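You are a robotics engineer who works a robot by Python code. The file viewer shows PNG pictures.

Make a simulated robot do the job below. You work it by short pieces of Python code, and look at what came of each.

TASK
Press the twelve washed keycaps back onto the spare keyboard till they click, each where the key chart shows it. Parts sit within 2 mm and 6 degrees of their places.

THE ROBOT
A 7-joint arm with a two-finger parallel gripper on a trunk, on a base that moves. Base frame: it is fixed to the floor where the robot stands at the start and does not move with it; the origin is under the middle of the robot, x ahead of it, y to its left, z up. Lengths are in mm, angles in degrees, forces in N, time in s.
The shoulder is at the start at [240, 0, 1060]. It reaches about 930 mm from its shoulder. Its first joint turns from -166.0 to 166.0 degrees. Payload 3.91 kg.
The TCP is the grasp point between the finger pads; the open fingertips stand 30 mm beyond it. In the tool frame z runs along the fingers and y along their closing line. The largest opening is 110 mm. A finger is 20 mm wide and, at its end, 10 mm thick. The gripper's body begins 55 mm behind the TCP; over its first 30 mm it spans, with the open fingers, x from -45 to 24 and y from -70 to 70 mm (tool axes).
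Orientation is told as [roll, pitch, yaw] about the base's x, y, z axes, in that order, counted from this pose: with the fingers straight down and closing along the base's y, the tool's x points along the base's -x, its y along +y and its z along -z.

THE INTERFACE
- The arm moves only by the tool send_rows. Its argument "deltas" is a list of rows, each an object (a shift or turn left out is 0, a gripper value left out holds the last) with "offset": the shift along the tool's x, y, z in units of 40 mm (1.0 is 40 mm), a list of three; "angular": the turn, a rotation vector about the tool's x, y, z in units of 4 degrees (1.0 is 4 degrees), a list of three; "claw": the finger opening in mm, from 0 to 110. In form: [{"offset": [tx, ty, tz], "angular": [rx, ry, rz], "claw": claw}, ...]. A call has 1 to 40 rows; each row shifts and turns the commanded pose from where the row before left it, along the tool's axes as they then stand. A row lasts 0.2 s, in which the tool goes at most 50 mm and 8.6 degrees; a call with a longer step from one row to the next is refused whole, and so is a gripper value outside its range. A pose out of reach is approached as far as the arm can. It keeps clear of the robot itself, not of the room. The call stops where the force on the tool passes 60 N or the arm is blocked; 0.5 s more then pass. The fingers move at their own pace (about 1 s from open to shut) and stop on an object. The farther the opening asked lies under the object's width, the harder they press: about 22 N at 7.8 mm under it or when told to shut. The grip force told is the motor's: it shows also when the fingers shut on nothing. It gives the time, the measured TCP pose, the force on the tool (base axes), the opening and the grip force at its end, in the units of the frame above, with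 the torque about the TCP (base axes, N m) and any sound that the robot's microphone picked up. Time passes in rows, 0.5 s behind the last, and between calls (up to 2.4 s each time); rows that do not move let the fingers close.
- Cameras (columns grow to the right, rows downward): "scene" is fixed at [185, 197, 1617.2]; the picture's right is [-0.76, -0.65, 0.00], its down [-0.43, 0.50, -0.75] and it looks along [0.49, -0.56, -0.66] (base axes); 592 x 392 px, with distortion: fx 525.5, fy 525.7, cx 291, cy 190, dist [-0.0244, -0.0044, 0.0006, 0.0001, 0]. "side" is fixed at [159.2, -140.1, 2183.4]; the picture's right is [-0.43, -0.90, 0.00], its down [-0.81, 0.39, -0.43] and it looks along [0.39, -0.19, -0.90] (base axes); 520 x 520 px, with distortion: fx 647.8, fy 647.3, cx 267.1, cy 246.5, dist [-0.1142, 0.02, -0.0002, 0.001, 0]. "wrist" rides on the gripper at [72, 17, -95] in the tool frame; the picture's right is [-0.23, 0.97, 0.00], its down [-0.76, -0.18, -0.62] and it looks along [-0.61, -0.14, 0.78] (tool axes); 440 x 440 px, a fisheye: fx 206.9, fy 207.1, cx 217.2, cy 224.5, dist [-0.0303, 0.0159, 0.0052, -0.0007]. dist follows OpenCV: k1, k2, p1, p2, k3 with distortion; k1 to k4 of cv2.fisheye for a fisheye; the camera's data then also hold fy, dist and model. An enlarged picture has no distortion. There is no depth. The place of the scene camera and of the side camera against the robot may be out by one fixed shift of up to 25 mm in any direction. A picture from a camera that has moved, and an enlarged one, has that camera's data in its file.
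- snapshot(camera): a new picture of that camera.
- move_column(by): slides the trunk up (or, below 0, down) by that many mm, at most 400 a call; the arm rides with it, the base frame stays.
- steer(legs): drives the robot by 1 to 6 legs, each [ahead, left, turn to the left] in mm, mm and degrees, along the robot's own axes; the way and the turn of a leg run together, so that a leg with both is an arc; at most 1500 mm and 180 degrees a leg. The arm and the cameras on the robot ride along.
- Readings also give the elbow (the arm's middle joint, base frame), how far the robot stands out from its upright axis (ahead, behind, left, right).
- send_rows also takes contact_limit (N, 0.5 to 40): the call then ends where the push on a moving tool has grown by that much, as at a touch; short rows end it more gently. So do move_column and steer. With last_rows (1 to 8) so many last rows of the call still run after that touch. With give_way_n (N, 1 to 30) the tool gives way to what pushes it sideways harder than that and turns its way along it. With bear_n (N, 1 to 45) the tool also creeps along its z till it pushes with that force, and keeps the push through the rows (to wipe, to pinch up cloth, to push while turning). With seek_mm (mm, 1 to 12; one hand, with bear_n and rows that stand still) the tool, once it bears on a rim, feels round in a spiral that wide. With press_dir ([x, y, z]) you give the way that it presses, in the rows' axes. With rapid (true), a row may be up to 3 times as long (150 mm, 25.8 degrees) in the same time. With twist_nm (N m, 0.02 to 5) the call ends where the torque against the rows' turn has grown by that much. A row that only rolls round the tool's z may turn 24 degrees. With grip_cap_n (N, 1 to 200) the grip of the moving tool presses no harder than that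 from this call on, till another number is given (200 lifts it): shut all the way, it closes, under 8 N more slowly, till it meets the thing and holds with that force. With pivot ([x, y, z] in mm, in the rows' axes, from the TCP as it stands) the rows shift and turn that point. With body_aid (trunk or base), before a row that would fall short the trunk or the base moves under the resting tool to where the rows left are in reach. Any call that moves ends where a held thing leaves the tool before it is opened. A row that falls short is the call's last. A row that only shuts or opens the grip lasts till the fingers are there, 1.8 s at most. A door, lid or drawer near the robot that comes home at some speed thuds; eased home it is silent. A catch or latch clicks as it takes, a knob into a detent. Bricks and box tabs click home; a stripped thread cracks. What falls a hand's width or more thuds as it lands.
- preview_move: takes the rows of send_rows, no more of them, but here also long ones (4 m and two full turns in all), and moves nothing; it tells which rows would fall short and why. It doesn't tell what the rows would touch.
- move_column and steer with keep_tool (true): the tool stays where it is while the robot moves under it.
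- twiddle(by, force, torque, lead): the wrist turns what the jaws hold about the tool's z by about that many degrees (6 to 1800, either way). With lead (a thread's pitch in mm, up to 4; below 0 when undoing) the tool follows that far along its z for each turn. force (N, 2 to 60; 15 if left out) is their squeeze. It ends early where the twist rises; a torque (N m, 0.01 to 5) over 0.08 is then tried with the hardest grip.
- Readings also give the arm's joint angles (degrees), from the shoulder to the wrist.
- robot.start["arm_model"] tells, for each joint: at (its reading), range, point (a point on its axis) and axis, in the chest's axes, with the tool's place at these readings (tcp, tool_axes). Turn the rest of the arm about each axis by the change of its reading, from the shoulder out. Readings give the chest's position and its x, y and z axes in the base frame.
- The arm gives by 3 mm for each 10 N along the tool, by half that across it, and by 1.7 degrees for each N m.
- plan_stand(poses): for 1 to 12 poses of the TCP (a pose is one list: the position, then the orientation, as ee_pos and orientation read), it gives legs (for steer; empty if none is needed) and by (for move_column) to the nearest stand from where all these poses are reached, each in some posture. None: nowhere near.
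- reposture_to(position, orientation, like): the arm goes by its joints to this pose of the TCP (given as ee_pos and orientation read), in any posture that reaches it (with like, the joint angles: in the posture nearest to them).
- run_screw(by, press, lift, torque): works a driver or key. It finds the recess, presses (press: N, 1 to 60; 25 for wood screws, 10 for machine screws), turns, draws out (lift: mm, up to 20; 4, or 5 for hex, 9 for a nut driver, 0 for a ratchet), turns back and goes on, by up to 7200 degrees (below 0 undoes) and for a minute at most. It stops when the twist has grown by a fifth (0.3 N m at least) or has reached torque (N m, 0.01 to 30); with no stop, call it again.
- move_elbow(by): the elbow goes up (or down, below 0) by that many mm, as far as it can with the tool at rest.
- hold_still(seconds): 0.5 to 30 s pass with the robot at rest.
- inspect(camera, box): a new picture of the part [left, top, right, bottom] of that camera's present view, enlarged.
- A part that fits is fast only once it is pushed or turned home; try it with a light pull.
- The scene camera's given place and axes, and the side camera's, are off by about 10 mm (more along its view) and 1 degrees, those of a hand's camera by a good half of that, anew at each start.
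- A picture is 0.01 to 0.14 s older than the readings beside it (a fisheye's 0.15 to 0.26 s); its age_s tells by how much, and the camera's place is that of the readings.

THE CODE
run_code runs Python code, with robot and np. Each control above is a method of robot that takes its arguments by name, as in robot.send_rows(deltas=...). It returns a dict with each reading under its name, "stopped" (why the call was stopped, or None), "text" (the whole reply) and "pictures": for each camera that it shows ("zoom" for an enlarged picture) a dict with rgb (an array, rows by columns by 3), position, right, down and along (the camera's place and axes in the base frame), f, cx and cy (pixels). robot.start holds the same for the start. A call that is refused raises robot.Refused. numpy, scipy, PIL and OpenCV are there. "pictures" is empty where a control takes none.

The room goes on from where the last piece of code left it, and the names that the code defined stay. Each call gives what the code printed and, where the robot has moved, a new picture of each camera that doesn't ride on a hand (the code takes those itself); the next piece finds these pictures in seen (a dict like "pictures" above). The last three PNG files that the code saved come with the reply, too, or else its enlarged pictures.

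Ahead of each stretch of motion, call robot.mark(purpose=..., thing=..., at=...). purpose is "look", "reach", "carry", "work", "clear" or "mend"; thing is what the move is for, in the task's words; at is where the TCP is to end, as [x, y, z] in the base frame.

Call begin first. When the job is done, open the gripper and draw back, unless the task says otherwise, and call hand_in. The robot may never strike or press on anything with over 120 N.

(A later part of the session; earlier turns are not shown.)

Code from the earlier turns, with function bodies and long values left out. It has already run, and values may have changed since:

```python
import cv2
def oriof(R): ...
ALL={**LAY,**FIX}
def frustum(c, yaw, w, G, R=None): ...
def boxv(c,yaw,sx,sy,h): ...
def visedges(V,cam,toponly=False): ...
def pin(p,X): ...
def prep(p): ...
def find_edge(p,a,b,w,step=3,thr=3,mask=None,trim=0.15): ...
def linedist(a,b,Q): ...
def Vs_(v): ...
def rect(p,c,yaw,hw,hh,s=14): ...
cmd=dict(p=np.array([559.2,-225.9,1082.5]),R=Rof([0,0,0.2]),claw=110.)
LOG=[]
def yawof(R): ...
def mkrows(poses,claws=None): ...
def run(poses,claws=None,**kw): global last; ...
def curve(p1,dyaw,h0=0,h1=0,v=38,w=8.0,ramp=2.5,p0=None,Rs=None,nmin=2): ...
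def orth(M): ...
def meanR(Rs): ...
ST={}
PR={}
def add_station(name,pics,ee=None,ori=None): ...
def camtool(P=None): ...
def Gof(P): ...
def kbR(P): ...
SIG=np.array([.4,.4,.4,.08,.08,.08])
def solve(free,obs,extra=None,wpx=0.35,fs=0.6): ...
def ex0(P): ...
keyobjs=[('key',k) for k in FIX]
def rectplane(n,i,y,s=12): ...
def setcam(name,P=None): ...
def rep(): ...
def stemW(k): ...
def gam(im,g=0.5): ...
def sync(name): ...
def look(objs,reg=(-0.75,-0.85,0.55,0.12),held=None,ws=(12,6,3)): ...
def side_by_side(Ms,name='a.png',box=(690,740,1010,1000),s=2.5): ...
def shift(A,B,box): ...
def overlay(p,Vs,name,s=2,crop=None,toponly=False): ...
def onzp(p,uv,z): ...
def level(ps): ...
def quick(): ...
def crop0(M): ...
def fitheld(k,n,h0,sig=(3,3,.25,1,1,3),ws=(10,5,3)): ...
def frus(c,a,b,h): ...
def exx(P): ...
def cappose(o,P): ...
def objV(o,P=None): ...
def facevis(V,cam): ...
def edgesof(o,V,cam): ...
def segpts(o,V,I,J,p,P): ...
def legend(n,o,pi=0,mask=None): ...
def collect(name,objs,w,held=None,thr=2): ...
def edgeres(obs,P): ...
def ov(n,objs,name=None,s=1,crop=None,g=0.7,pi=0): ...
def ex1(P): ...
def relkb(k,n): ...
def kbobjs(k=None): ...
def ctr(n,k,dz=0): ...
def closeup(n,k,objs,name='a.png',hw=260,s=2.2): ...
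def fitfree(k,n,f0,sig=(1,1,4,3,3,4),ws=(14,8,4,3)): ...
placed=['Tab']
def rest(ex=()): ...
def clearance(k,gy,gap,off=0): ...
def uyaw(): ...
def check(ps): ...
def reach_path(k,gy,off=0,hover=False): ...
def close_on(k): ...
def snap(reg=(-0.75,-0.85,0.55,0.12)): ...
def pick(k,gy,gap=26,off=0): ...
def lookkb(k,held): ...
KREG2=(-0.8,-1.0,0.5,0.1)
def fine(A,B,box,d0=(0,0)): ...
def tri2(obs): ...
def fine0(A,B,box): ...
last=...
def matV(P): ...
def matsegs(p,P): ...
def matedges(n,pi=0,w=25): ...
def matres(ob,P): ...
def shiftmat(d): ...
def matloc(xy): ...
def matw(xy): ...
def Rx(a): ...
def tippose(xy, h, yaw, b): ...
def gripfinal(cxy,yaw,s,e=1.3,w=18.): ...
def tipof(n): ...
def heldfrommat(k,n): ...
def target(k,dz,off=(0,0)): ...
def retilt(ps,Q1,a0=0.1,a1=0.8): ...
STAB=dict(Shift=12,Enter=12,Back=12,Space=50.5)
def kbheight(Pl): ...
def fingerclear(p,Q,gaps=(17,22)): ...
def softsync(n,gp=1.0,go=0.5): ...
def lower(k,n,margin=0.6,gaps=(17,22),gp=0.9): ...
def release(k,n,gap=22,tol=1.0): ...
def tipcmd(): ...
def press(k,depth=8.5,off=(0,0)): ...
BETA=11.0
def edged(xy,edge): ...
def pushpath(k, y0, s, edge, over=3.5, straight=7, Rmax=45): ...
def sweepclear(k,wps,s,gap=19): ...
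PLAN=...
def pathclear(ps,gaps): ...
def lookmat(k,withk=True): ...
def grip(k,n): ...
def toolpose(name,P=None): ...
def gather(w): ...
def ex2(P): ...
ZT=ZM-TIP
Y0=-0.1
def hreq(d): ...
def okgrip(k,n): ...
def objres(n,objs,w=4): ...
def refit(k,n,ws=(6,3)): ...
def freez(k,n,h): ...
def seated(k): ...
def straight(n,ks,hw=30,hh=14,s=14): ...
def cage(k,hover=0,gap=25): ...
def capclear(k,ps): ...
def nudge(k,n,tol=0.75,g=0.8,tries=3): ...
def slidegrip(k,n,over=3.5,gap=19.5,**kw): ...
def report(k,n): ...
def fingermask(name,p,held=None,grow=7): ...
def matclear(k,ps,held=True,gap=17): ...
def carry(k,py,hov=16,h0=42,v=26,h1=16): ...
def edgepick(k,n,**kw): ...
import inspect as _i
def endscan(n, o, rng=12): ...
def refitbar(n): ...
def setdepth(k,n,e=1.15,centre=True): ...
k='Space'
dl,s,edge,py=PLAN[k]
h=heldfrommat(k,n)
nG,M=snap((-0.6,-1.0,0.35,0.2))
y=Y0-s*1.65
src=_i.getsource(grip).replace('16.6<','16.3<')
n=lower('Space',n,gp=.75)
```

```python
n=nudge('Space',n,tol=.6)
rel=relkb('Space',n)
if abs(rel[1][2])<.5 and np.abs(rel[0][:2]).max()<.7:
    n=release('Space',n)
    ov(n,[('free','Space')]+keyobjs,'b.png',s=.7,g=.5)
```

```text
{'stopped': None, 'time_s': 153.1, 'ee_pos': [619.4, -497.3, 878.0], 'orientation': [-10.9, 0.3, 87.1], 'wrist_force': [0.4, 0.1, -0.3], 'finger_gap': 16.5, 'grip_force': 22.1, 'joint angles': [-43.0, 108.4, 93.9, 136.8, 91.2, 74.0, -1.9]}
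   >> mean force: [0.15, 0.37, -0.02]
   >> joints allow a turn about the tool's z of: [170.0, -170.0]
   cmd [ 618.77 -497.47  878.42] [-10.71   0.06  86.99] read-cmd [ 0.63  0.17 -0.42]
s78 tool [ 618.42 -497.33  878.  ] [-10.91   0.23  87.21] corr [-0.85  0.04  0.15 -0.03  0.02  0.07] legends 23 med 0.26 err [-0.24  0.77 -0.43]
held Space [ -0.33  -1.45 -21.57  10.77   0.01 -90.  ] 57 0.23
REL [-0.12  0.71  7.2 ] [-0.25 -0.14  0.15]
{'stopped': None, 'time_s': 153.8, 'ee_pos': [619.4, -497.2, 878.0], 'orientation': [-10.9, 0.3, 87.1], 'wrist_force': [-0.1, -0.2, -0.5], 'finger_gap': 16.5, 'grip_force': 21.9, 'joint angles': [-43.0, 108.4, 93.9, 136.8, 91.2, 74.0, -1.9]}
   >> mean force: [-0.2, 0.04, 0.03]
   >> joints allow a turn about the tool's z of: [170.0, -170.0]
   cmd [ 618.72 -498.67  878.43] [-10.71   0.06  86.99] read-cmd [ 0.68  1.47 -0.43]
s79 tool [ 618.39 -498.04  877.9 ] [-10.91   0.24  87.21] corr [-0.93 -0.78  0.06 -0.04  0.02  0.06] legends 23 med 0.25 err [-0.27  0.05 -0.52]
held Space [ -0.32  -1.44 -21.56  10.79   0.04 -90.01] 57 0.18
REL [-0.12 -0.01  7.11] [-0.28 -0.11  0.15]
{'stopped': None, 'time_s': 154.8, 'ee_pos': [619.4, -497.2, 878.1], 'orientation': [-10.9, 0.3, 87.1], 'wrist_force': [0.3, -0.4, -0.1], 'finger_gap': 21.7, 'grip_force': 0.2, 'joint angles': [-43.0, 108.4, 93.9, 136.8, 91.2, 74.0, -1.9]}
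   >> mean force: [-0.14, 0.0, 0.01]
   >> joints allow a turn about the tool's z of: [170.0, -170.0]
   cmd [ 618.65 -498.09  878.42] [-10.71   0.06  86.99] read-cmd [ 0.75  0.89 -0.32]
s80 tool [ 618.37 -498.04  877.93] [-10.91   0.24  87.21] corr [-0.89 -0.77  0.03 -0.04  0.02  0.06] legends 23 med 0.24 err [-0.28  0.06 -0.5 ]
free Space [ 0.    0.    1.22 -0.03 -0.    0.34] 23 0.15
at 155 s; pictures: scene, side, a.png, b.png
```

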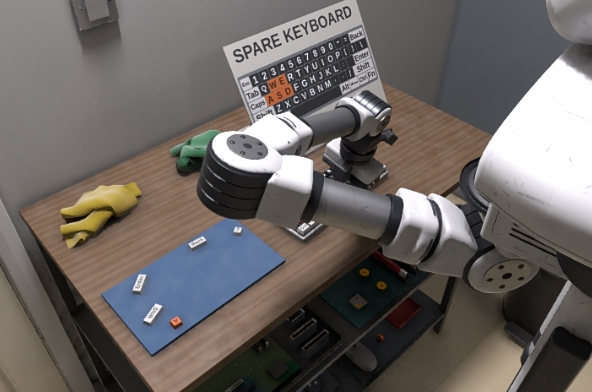

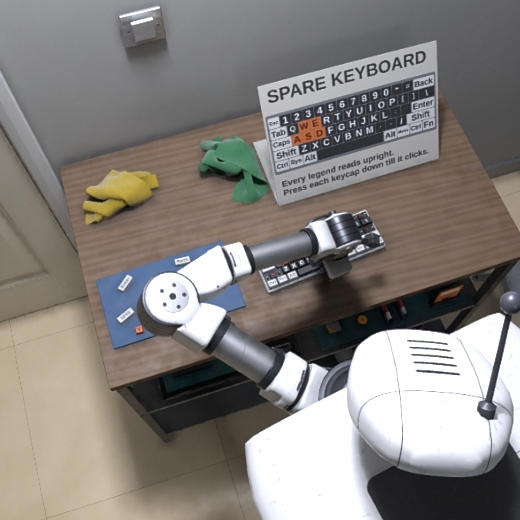

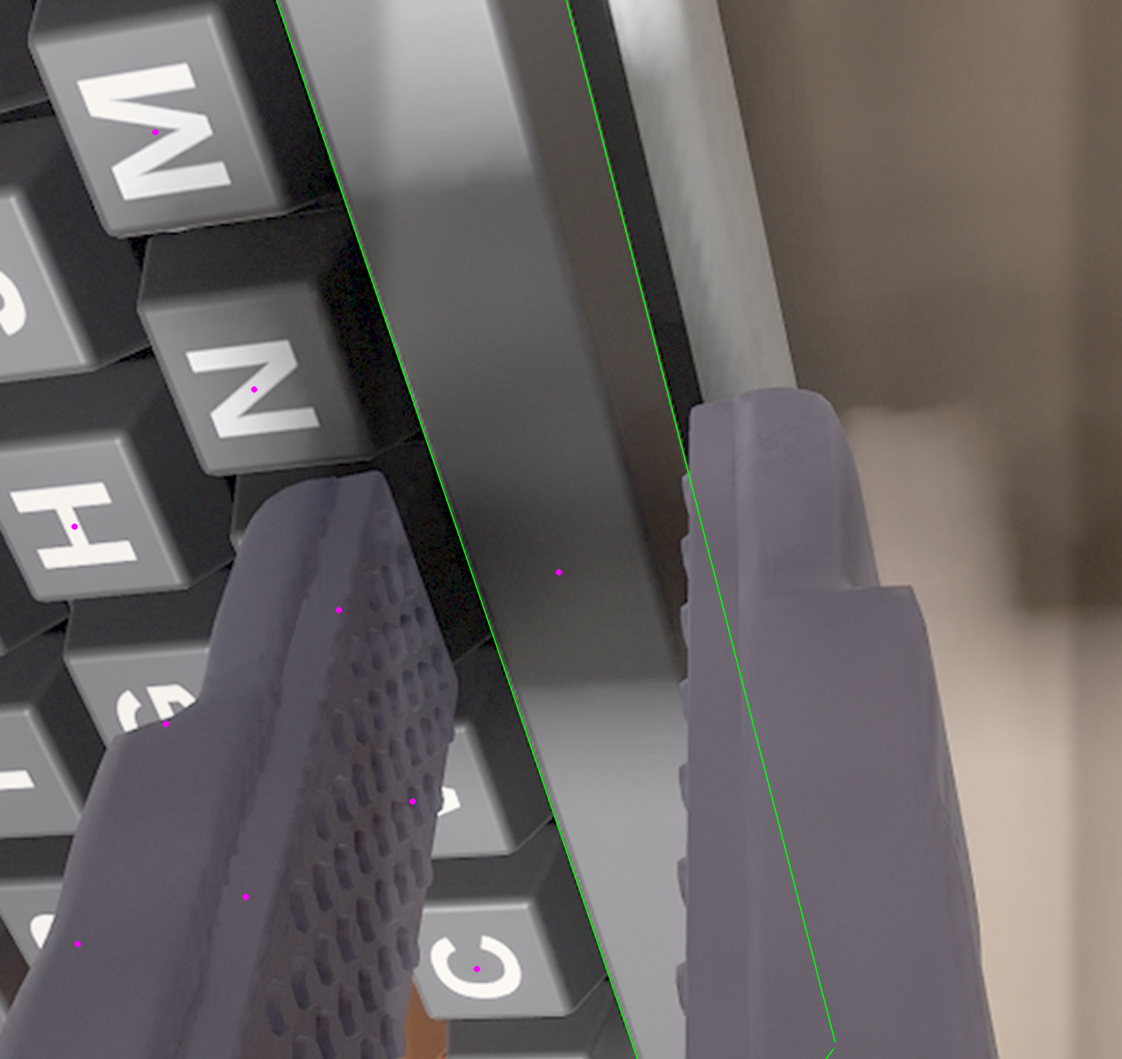

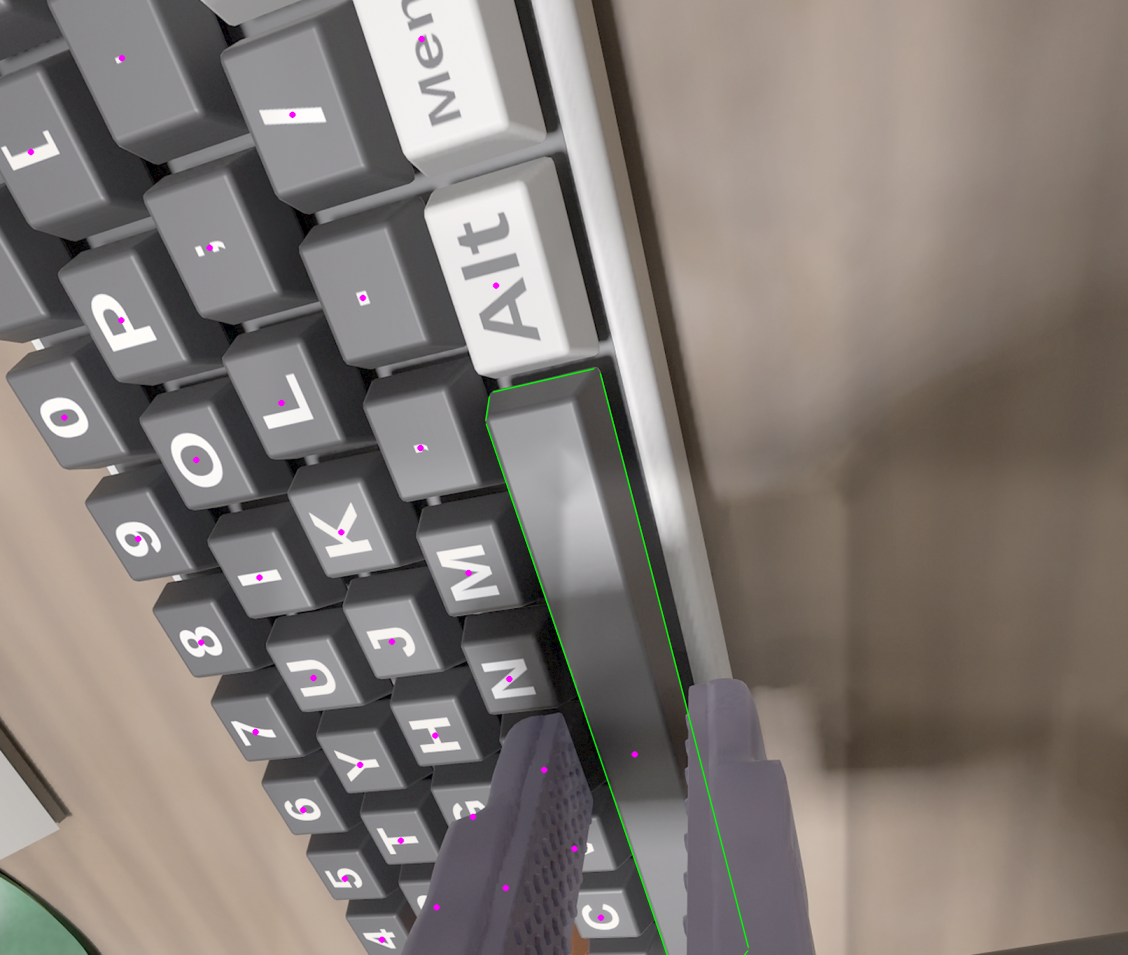

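```python
assert seated('Space'); softsync(n,.5,.3); n=press('Space',depth=8.5)
ov(n,[('free','Space')]+keyobjs,'b.png',s=.7,g=.5)
fitfree('Space',n,[0]*6,sig=(.4,.4,3,1,1,2),ws=(8,4,3))
```

```text
{'stopped': None, 'time_s': 157.3, 'ee_pos': [624.3, -498.0, 880.2], 'orientation': [-0.3, -0.2, 87.3], 'wrist_force': [-0.5, 4.4, 21.5], 'finger_gap': 0.1, 'grip_force': 17.2, 'joint angles': [-41.5, 106.1, 93.6, 129.1, 79.7, 77.4, 7.1]}
   >> joints allow a turn about the tool's z of: [160.0, -180.0]
   >> heard: snap
   cmd [ 623.89 -498.72  872.1 ] [ 0.    0.   87.06] read-cmd [0.41 0.72 8.1 ]
s81 tool [ 623.63 -498.94  880.62] [-0.24 -0.19 87.21] corr [-0.28 -0.55 -0.25 -0.02  0.02  0.  ] legends 22 med 0.2 err [-0.25 -0.22  8.52]
tip rel [-0.11 -0.13  0.03]
PLACED ['Tab', 'E', 'W', 'Caps', 'D', 'S', 'Space']
free Space [ 0.03  0.    0.42 -0.02 -0.01  0.25] 12 0.16
at 157 s; pictures: scene, side, a.png, b.png
```

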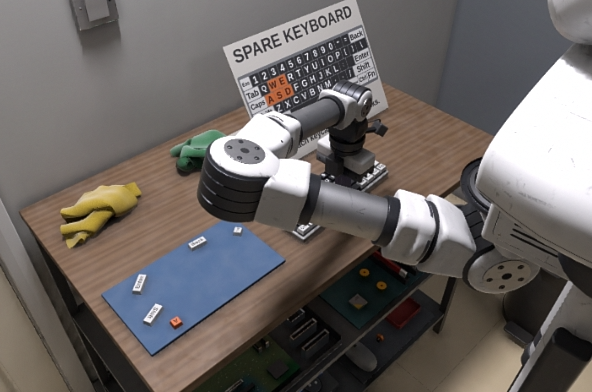

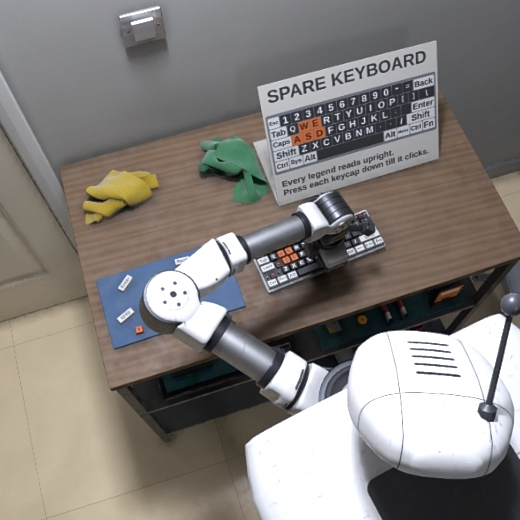

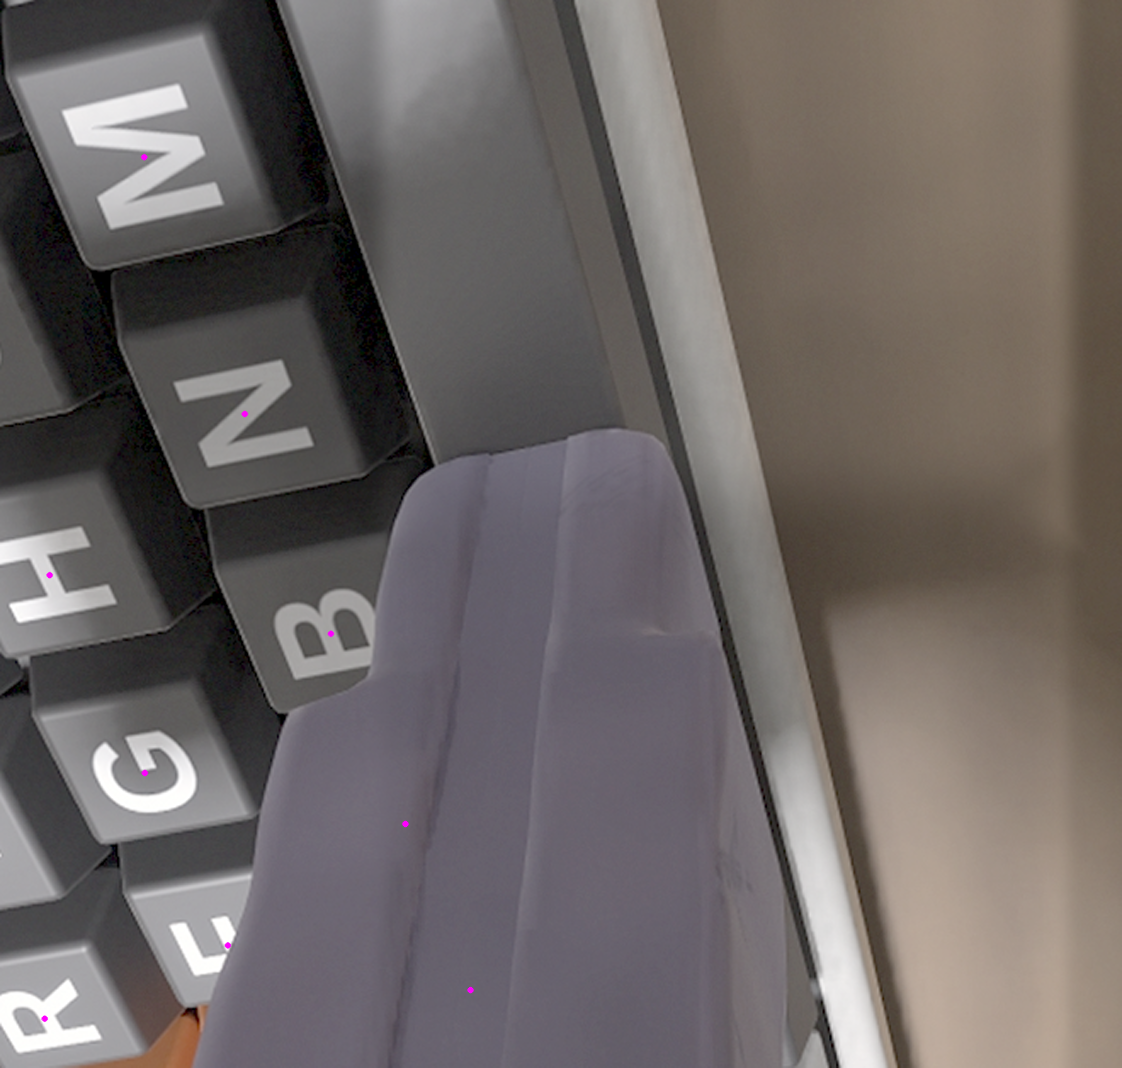

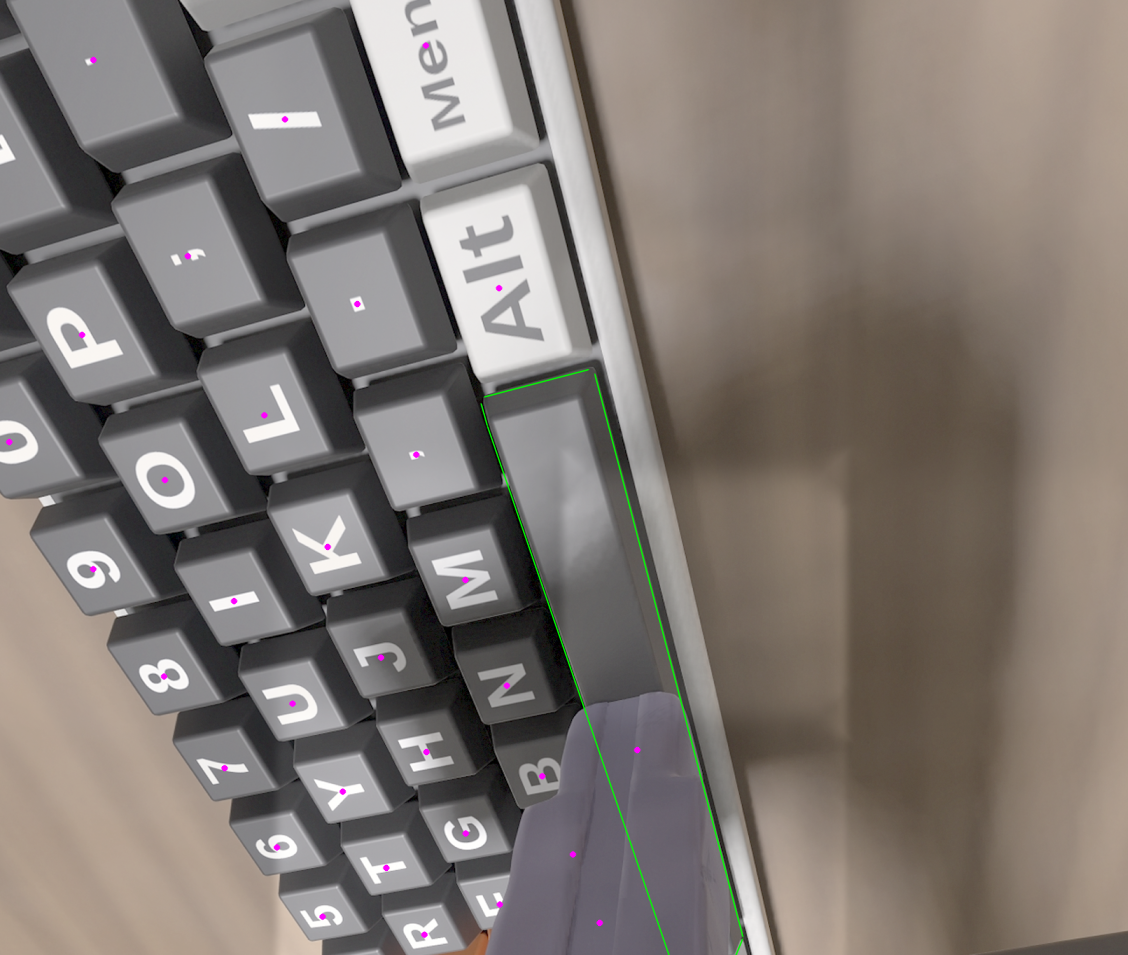

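```python
print(last['text'][-400:])
n=cage('Back')
```

```text
[-41.5, 106.1, 93.6, 129.1, 79.7, 77.4, 7.1]
elbow: [560.6, -151.5, 1159.3]
joints allow a turn about the tool's z of: [160.0, -180.0]
trunk travel left (down, up): [-575.0, 107.0]
robot x, y, heading: [38.8, -356.2, 0.2]
stands out: [639.0, 340.0, 340.0, 340.0]
chest position: [180.3, -354.5, 1061.0]
chest axes: [[1.0, 0.0032, 0.0013], [-0.0032, 1.0, -0.0005], [-0.0013, 0.0005, 1.0]]
heard: snap
keyboard clearance 8.680345552703864 20
{'stopped': None, 'time_s': 161.4, 'ee_pos': [779.4, -226.0, 864.4], 'orientation': [10.8, -0.2, 78.4], 'wrist_force': [0.0, 0.2, 0.6], 'finger_gap': 25.2, 'grip_force': 0.1, 'joint angles': [-58.2, 99.4, 98.3, 92.5, 77.3, 91.5, 69.0]}
   >> mean force: [0.18, -0.03, 0.12]
   >> joints allow a turn about the tool's z of: [100.0, -250.0]
   cmd [ 779.16 -224.45  863.66] [11.    0.   78.27] read-cmd [ 0.24 -1.55  0.74]
s82 tool [ 780.22 -224.5   863.77] [10.69 -0.3  78.4 ] corr [ 0.3   1.27 -0.6   0.02 -0.01 -0.01] n 117 0.83 mat 21 0.37 err [ 1.07 -0.05  0.12]
   tip on mat [ 63.48 -48.66] h 6.29
refit Back [ 773.52 -223.28  -11.73] -> [ 773.64 -222.87  -11.57] 91 0.6 legend
   cap in tool [  0.14   1.64 -27.82 -10.69   0.3  -89.98]
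at 161 s; pictures: scene, side, a.png
```

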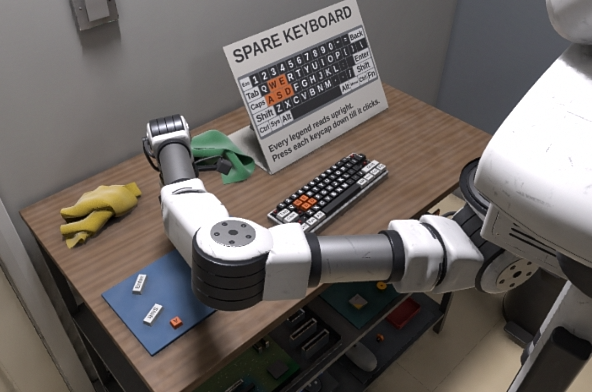

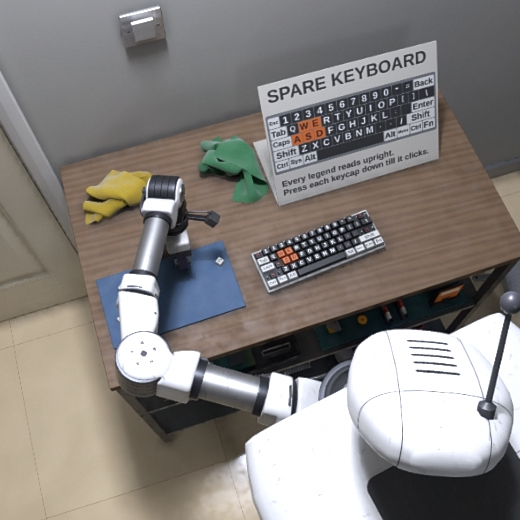

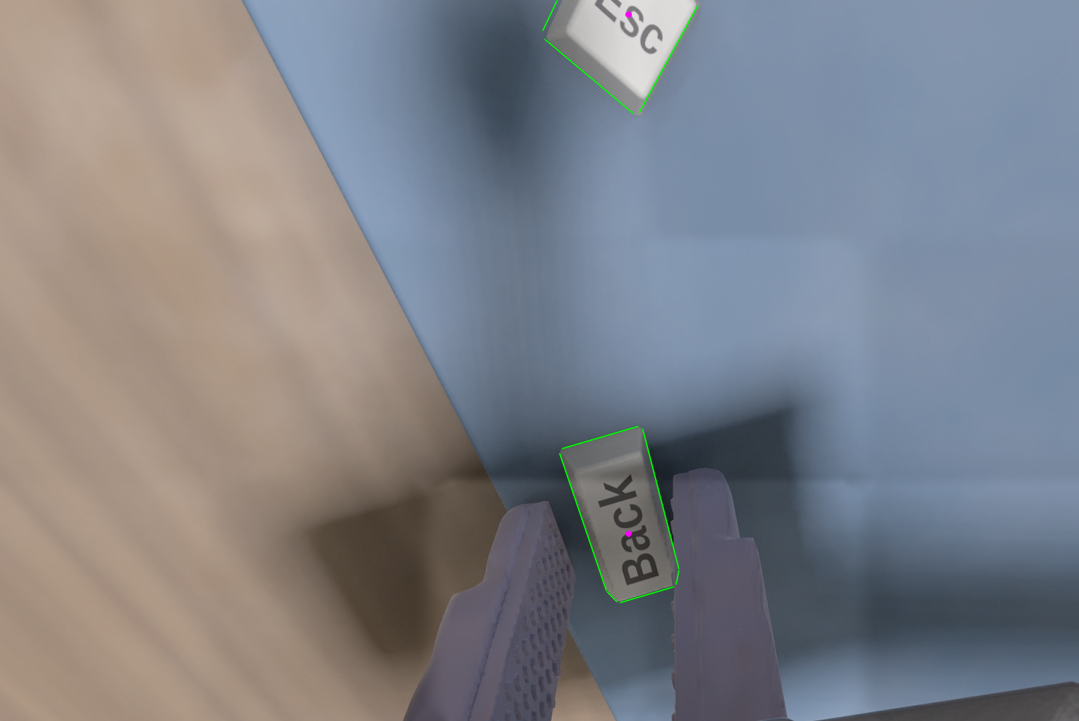

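```python
def setdepth(k,n,e=1.15):
    e0=17.7/2*np.sin(np.radians(BETA))-(tipof(n)[2]-ZT);p=cmd['p'].copy();d=cmd['R']@[0,0,-(e0-e)]
    r=run([(p+d,cmd['R'])]*3);cmd['p']=p+.3*d
    n=lookmat(k,False);refit(k,n);report(k,n);return n
nG=edgepick('Back',n)
```

```text
{'stopped': None, 'time_s': 163.3, 'ee_pos': [796.5, -225.9, 858.3], 'orientation': [11.0, 0.0, 83.0], 'wrist_force': [-0.7, 0.4, 0.1], 'finger_gap': 19.0, 'grip_force': 1.0, 'joint angles': [-55.9, 98.4, 99.0, 88.1, 76.8, 91.5, 66.5]}
   >> mean force: [0.13, -0.27, -0.04]
   >> joints allow a turn about the tool's z of: [100.0, -250.0]
   cmd [ 796.51 -225.73  857.86] [11.   0.  83.3] read-cmd [-0.01 -0.17  0.44]
s83 tool [ 796.62 -225.28  857.84] [10.91 -0.09 83.05] corr [ 0.3   0.84 -0.78  0.06 -0.03  0.02] n 47 0.44 mat 14 3.47 err [ 0.12  0.45 -0.02]
   tip on mat [ 79.72 -48.08] h 0.38
refit Back [ 790.44 -224.67   -6.7 ] -> [ 789.71 -225.49   -6.95] 39 0.17 NO legend
   edge distance: tip 5.28 cap 6.42 e 1.31 cap in tool [ -1.08   2.73 -22.01 -10.91   0.09 -90.  ]
{'stopped': None, 'time_s': 164.4, 'ee_pos': [796.5, -226.0, 858.3], 'orientation': [11.0, 0.0, 83.0], 'wrist_force': [-0.1, -0.3, 0.4], 'finger_gap': 16.8, 'grip_force': 21.4, 'joint angles': [-55.9, 98.4, 99.0, 88.1, 76.7, 91.5, 66.5]}
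   >> mean force: [-0.23, -0.07, 0.24]
   >> joints allow a turn about the tool's z of: [100.0, -250.0]
   cmd [ 796.51 -225.73  857.86] [11.   0.  83.3] read-cmd [-0.01 -0.27  0.44]
held Back [ -0.7    1.77 -21.79 -10.67   0.01 -90.63] 43 0.23
at 164 s; pictures: scene, side, b.png, c.png
```

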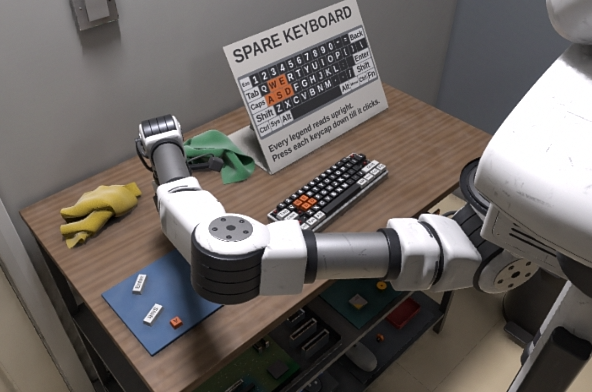

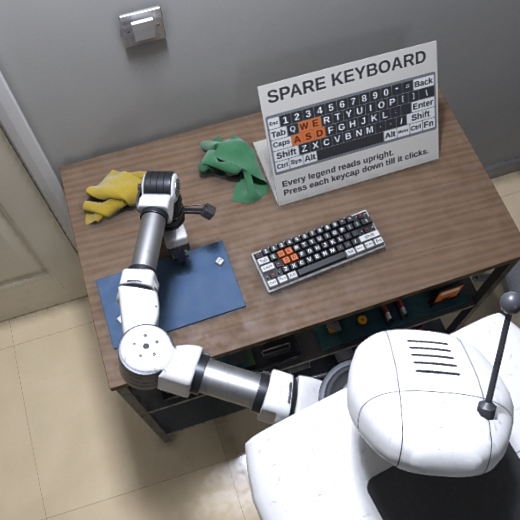

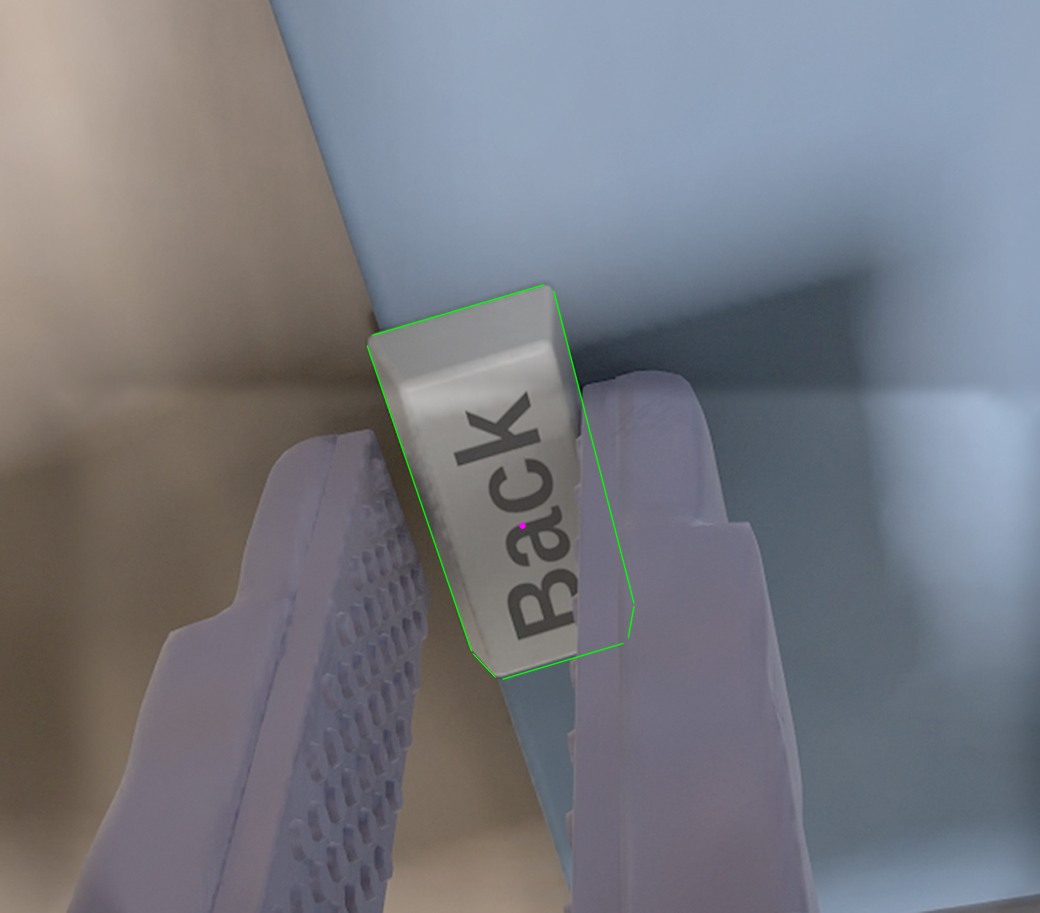

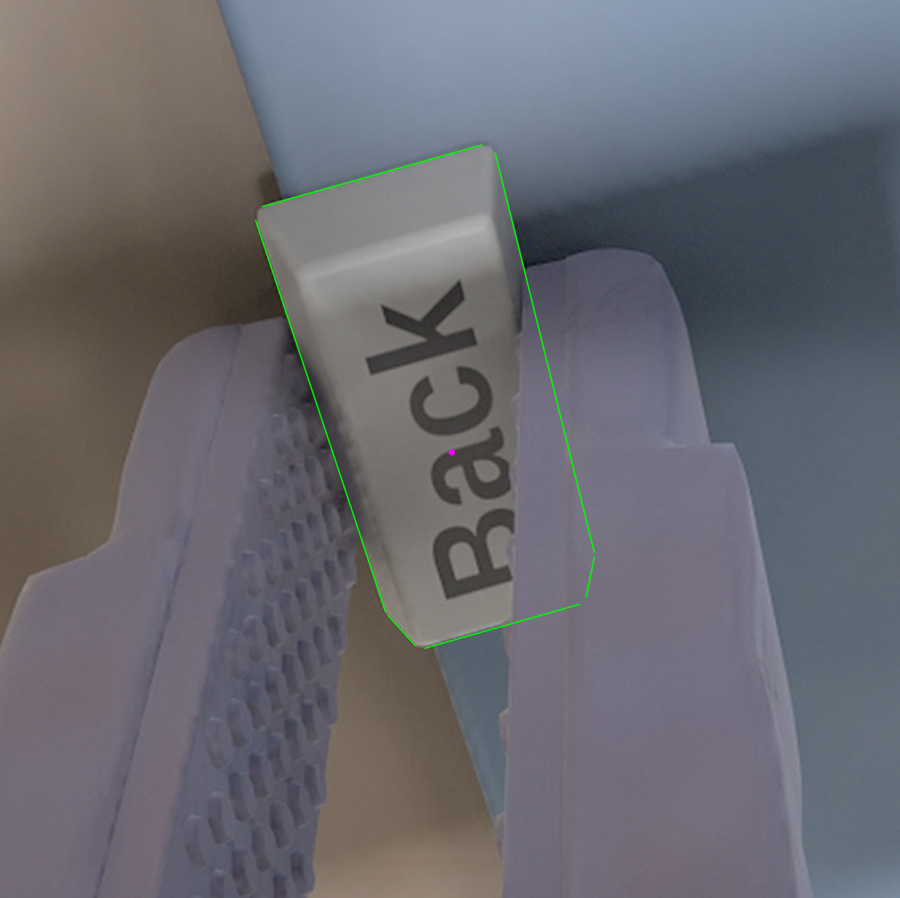

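```python
def ray_(cam,uv):
    p=robot.start['pictures'][cam] if False else seen[cam]
    K=np.array([[p['f'],0,p['cx']],[0,p.get('fy',p['f']),p['cy']],[0,0,1]])
    x=cv2.undistortPoints(np.array([[uv]],float),K,np.array(p['dist']))[0,0]
    d=x[0]*np.array(p['right'])+x[1]*np.array(p['down'])+np.array(p['along']);return np.array(p['position']),d/np.linalg.norm(d)
def tri_(a,b):
    A=np.zeros((3,3));B=np.zeros(3)
    for o,d in (ray_('scene',a),ray_('side',b)):
        M=np.eye(3)-np.outer(d,d);A+=M;B+=M@o
    return np.linalg.solve(A,B)
CH=np.array([tri_((272,175),(281,204)),tri_((387,109),(438,160)),tri_((223,47),(258,86)),tri_((356,-2),(436,41))]);print(CH)
tg,Q=target('Back',17);ps=retilt(curve(tg,4,58,28,v=30,w=7.5,ramp=3),Q)
G_=np.array([CH[0]+a*(CH[1]-CH[0])+b*(CH[2]-CH[0]) for a in np.linspace(0,1,30) for b in np.linspace(0,1,20)])
for p,R in ps[::2]+ps[-1:]:
    ax=np.array([p+R@[0,0,-z] for z in (0,60,100,150,200,260,320)])
    print(p.round(),np.linalg.norm(ax[:,None]-G_,axis=2).min(1).round())
```

```text
[[ 852.49 -509.37  800.36]
 [ 792.65 -923.66  809.93]
 [ 996.05 -517.81 1083.86]
 [ 942.82 -943.41 1080.87]]
[ 796. -226.  861.] [295. 299. 303. 308. 314. 321. 330.]
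[ 793. -242.  882.] [283. 289. 293. 299. 306. 314. 324.]
[ 781. -294.  898.] [243. 251. 257. 264. 273. 283. 296.]
[ 767. -350.  905.] [203. 214. 221. 231. 241. 254. 270.]
[ 754. -407.  908.] [172. 186. 195. 207. 219. 234. 252.]
[ 741. -464.  910.] [156. 172. 183. 197. 211. 227. 246.]
[ 727. -522.  909.] [158. 175. 186. 200. 214. 230. 249.]
[ 714. -579.  906.] [161. 178. 189. 202. 216. 233. 251.]
[ 702. -629.  898.] [160. 177. 188. 202. 216. 233. 250.]
[ 700. -639.  888.] [157. 173. 184. 198. 212. 229. 246.]
[ 700. -639.  888.] [157. 173. 184. 198. 212. 229. 246.]
at 164 s; pictures: none, as the robot has not moved
```

```python
n=carry('Back',87,hov=17,h0=58,h1=28,v=30)
ov(n,[('held','Back',n)]+keyobjs,'b.png',s=.7,g=.5)
```

```text
clearances (np.float64(10.212427538558229), np.float64(7.598829090736526), np.float64(33.40376626941415)) 21
{'stopped': None, 'time_s': 168.7, 'ee_pos': [699.3, -638.9, 888.3], 'orientation': [10.6, 0.3, 87.3], 'wrist_force': [0.5, -0.7, 0.6], 'finger_gap': 16.8, 'grip_force': 22.2, 'joint angles': [-15.0, 101.3, 96.2, 95.1, 68.7, 85.3, 15.1]}
   >> mean force: [-0.05, 0.2, -0.27]
   >> joints allow a turn about the tool's z of: [160.0, -200.0]
   cmd [ 699.61 -639.14  887.99] [10.67 -0.01 87.69] read-cmd [-0.31  0.24  0.31]
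s85 tool [ 698.84 -640.37  887.5 ] [10.56  0.27 87.38] corr [-0.23 -1.61 -0.61 -0.05 -0.02  0.07] legends 8 med 0.44 err [-0.78 -1.23 -0.49]
held Back [ -0.83   1.77 -21.79 -10.68   0.03 -90.59] 44 0.14
REL [-0.67 -1.48 16.5 ] [-0.29 -0.12 -0.26]
slip in hand [-0.14 -0.   -0.   -0.01  0.02  0.04]
at 169 s; pictures: scene, side, a.png, b.png
```

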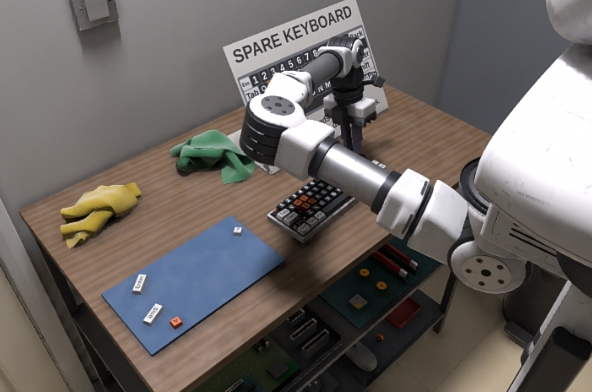

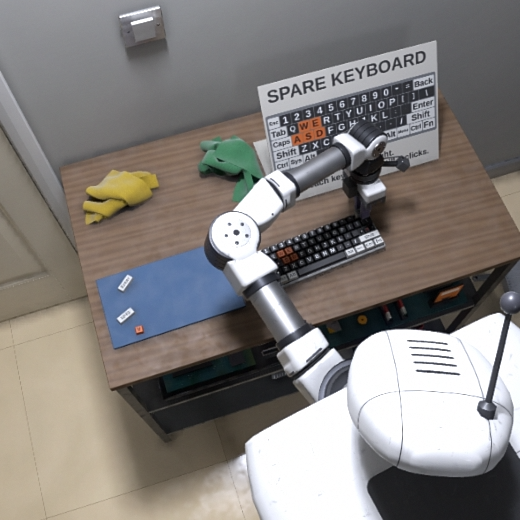

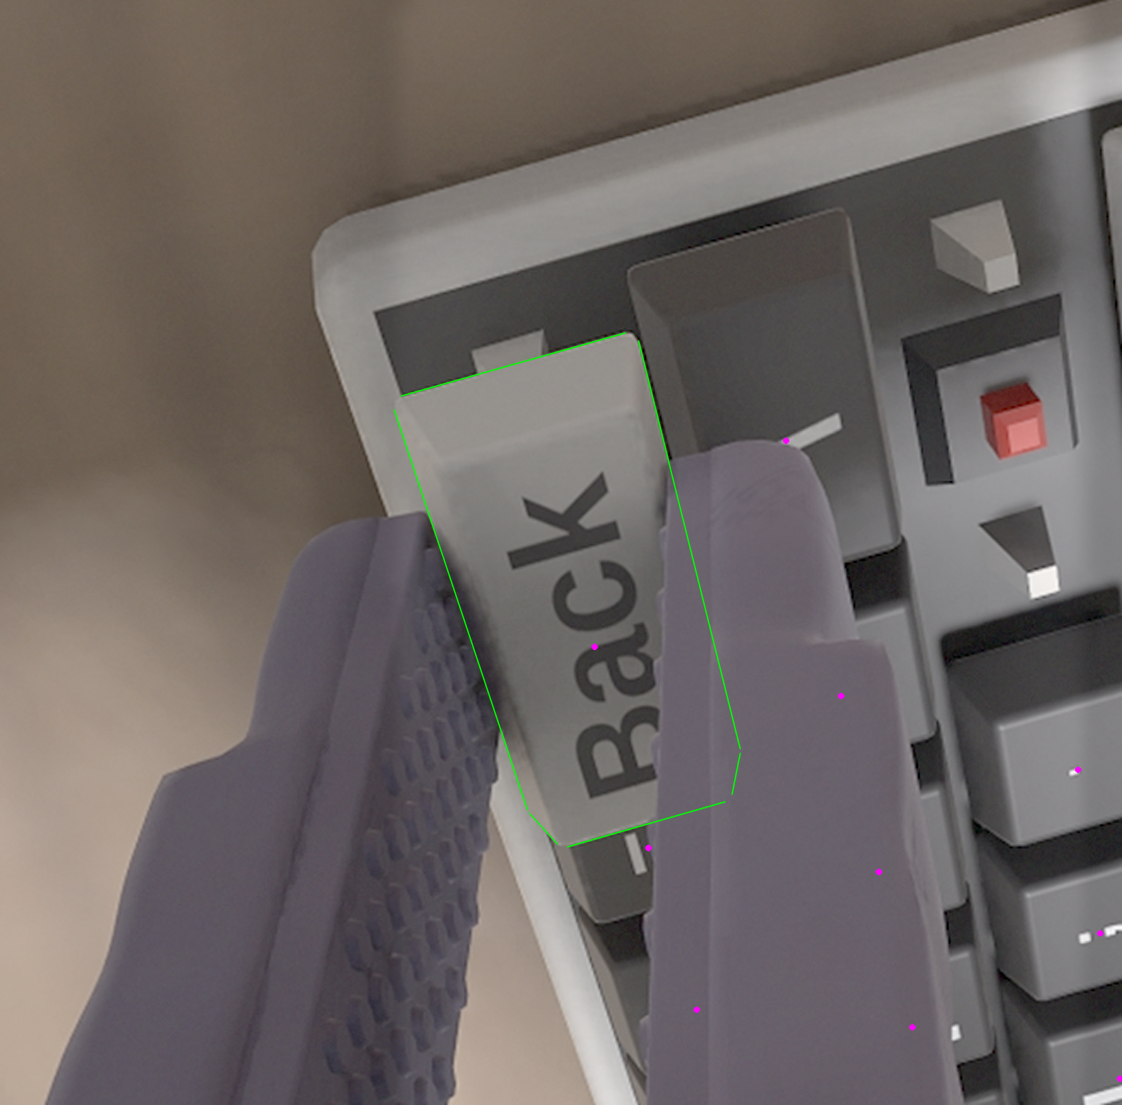

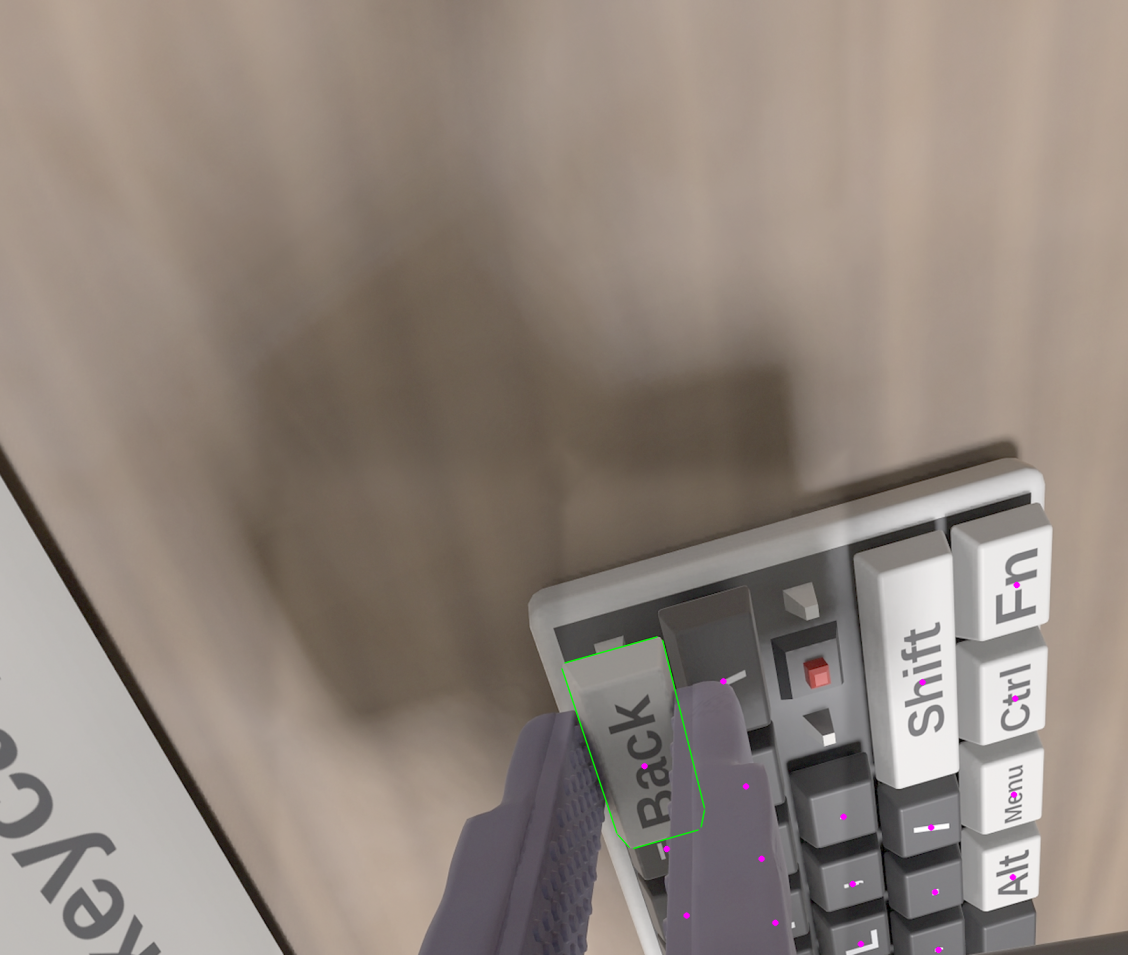

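```python
print([k for k in ALL if ALL[k][0]>12])
bs=[k for k in ALL if ALL[k][1]==1 and ALL[k][0]>14][0];PR['f_'+bs]=np.zeros(6)
eq=[k for k in ALL if ALL[k][1]==0 and ALL[k][0]==12.5][0];PR['f_'+eq]=np.zeros(6)
u,v=ctr(n,'Back')
ov(n,[('free',bs),('free',eq),('stem','Enter'),('hous','Enter')]+keyobjs,'a.png',s=2.2,g=.5,crop=(u-60,v-260,u+440,v+260))
```

```text
['Back', 'Enter', '=', ']', '\\', "'", 'RShift', 'RCtrl', 'Fn']
at 169 s; pictures: a.png
```

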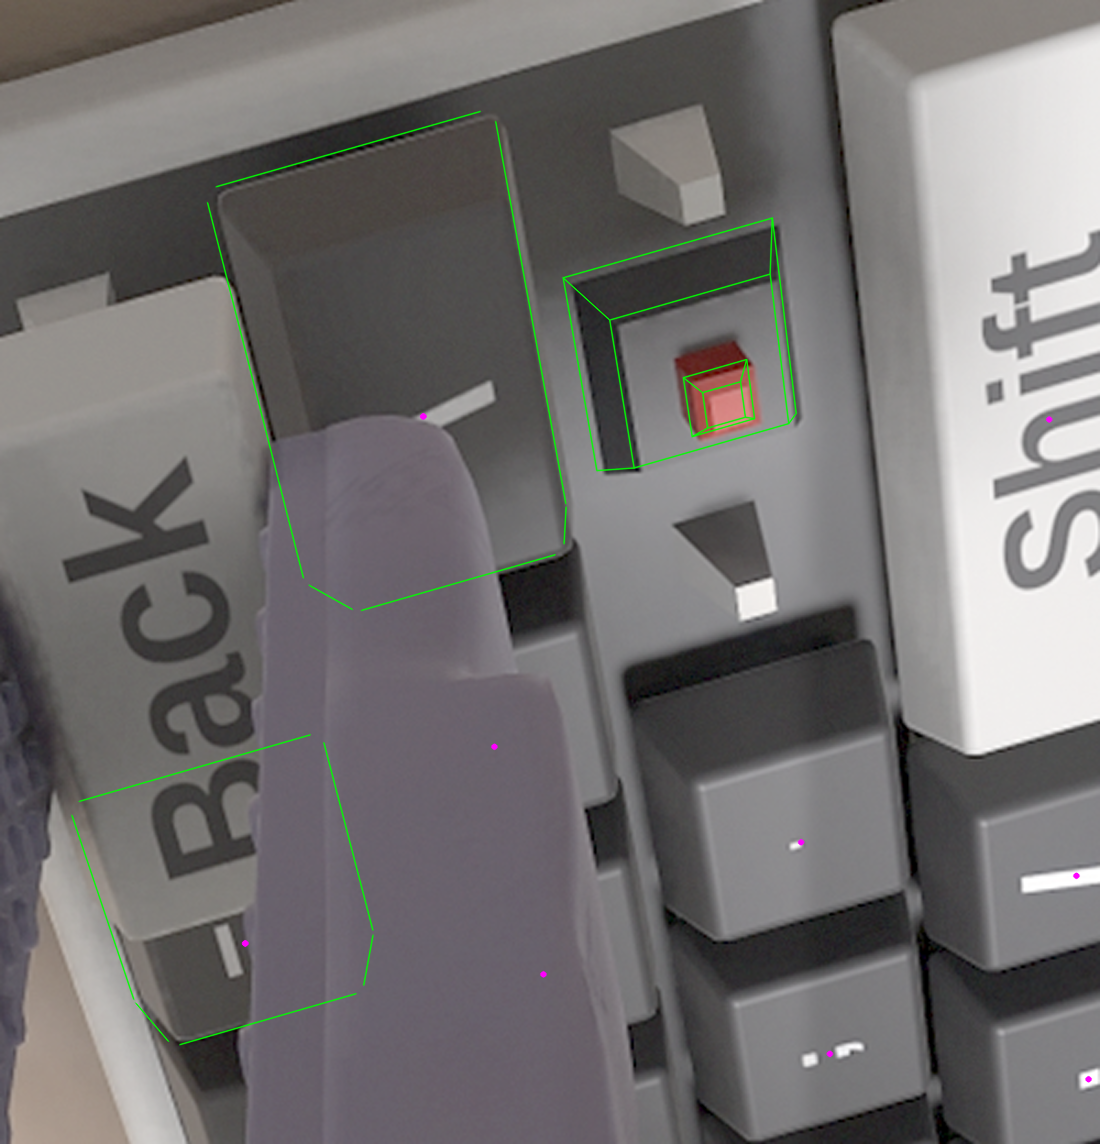

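```python
print(SIG)
EXTRA=[('free','\\'),('free','=')]
def fitkb(n,k,held):
    for w in (12,6,3):
        obs=collect(n,keyobjs,w,held=k if held else None);solve(['st_'+n],obs)
    if k in('Back','Enter'):
        ST[n]['loose']=2.5
        for w in (6,4,3):
            obs=collect(n,keyobjs+EXTRA,w,held=k if held else None,thr=1.2);solve(['st_'+n],obs)
    return obs
def lookkb(k,held):
    n,M=snap(KREG2 if k not in('Back','Enter') else (-0.55,-0.65,0.55,0.12))
    obs=fitkb(n,k,held)
    e=np.concatenate(edgeres(obs,PR));t,R=toolpose(n);print(n,'tool',t,oriof(R),'corr',PR['st_'+n],'legends',len(obs),'med',np.median(np.abs(e)).round(2),'err',t-cmd['p'])
    if held:
        fitheld(k,n,PR['h_'+k].copy(),sig=(3,1,.1,.5,.5,2),ws=(6,3));rel=relkb(k,n);print('REL',*rel)
    closeup(n,k,([('held',k,n)] if held else [])+keyobjs+[('key',j) for j in placed]+(EXTRA if k in('Back','Enter') else []),hw=330,s=1.7);return n
obs=fitkb(n,'Back',True)
for o,e in zip(obs,edgeres(obs,PR)):print(o[2],len(e),np.round(e[:2]/.6,2) if o[3] is None else np.median(np.abs(e)).round(2))
print(PR['st_'+n],relkb('Back',n))
ov(n,[('free',bs),('free',eq),('hous','Enter')]+keyobjs,'a.png',s=2.2,g=.5,crop=(u-60,v-260,u+440,v+260));
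```

```text
[0.4  0.4  0.4  0.08 0.08 0.08]
('key', ';') 24 [-0.42  0.25]
('key', '.') 24 [-0.43  0.11]
('key', '/') 24 [-0.29 -0.58]
('key', 'RShift') 24 [-0.25 -0.03]
('key', 'RAlt') 24 [0.64 0.63]
('key', 'Menu') 24 [0.14 0.42]
('key', 'RCtrl') 24 [ 0.19 -0.67]
('key', 'Fn') 24 [ 0.23 -0.57]
[ 0.05 -2.3  -0.02 -0.01  0.02  0.06] (array([-0.37, -2.13, 17.09]), array([-0.26, -0.08, -0.27]))
at 169 s; pictures: a.png
```

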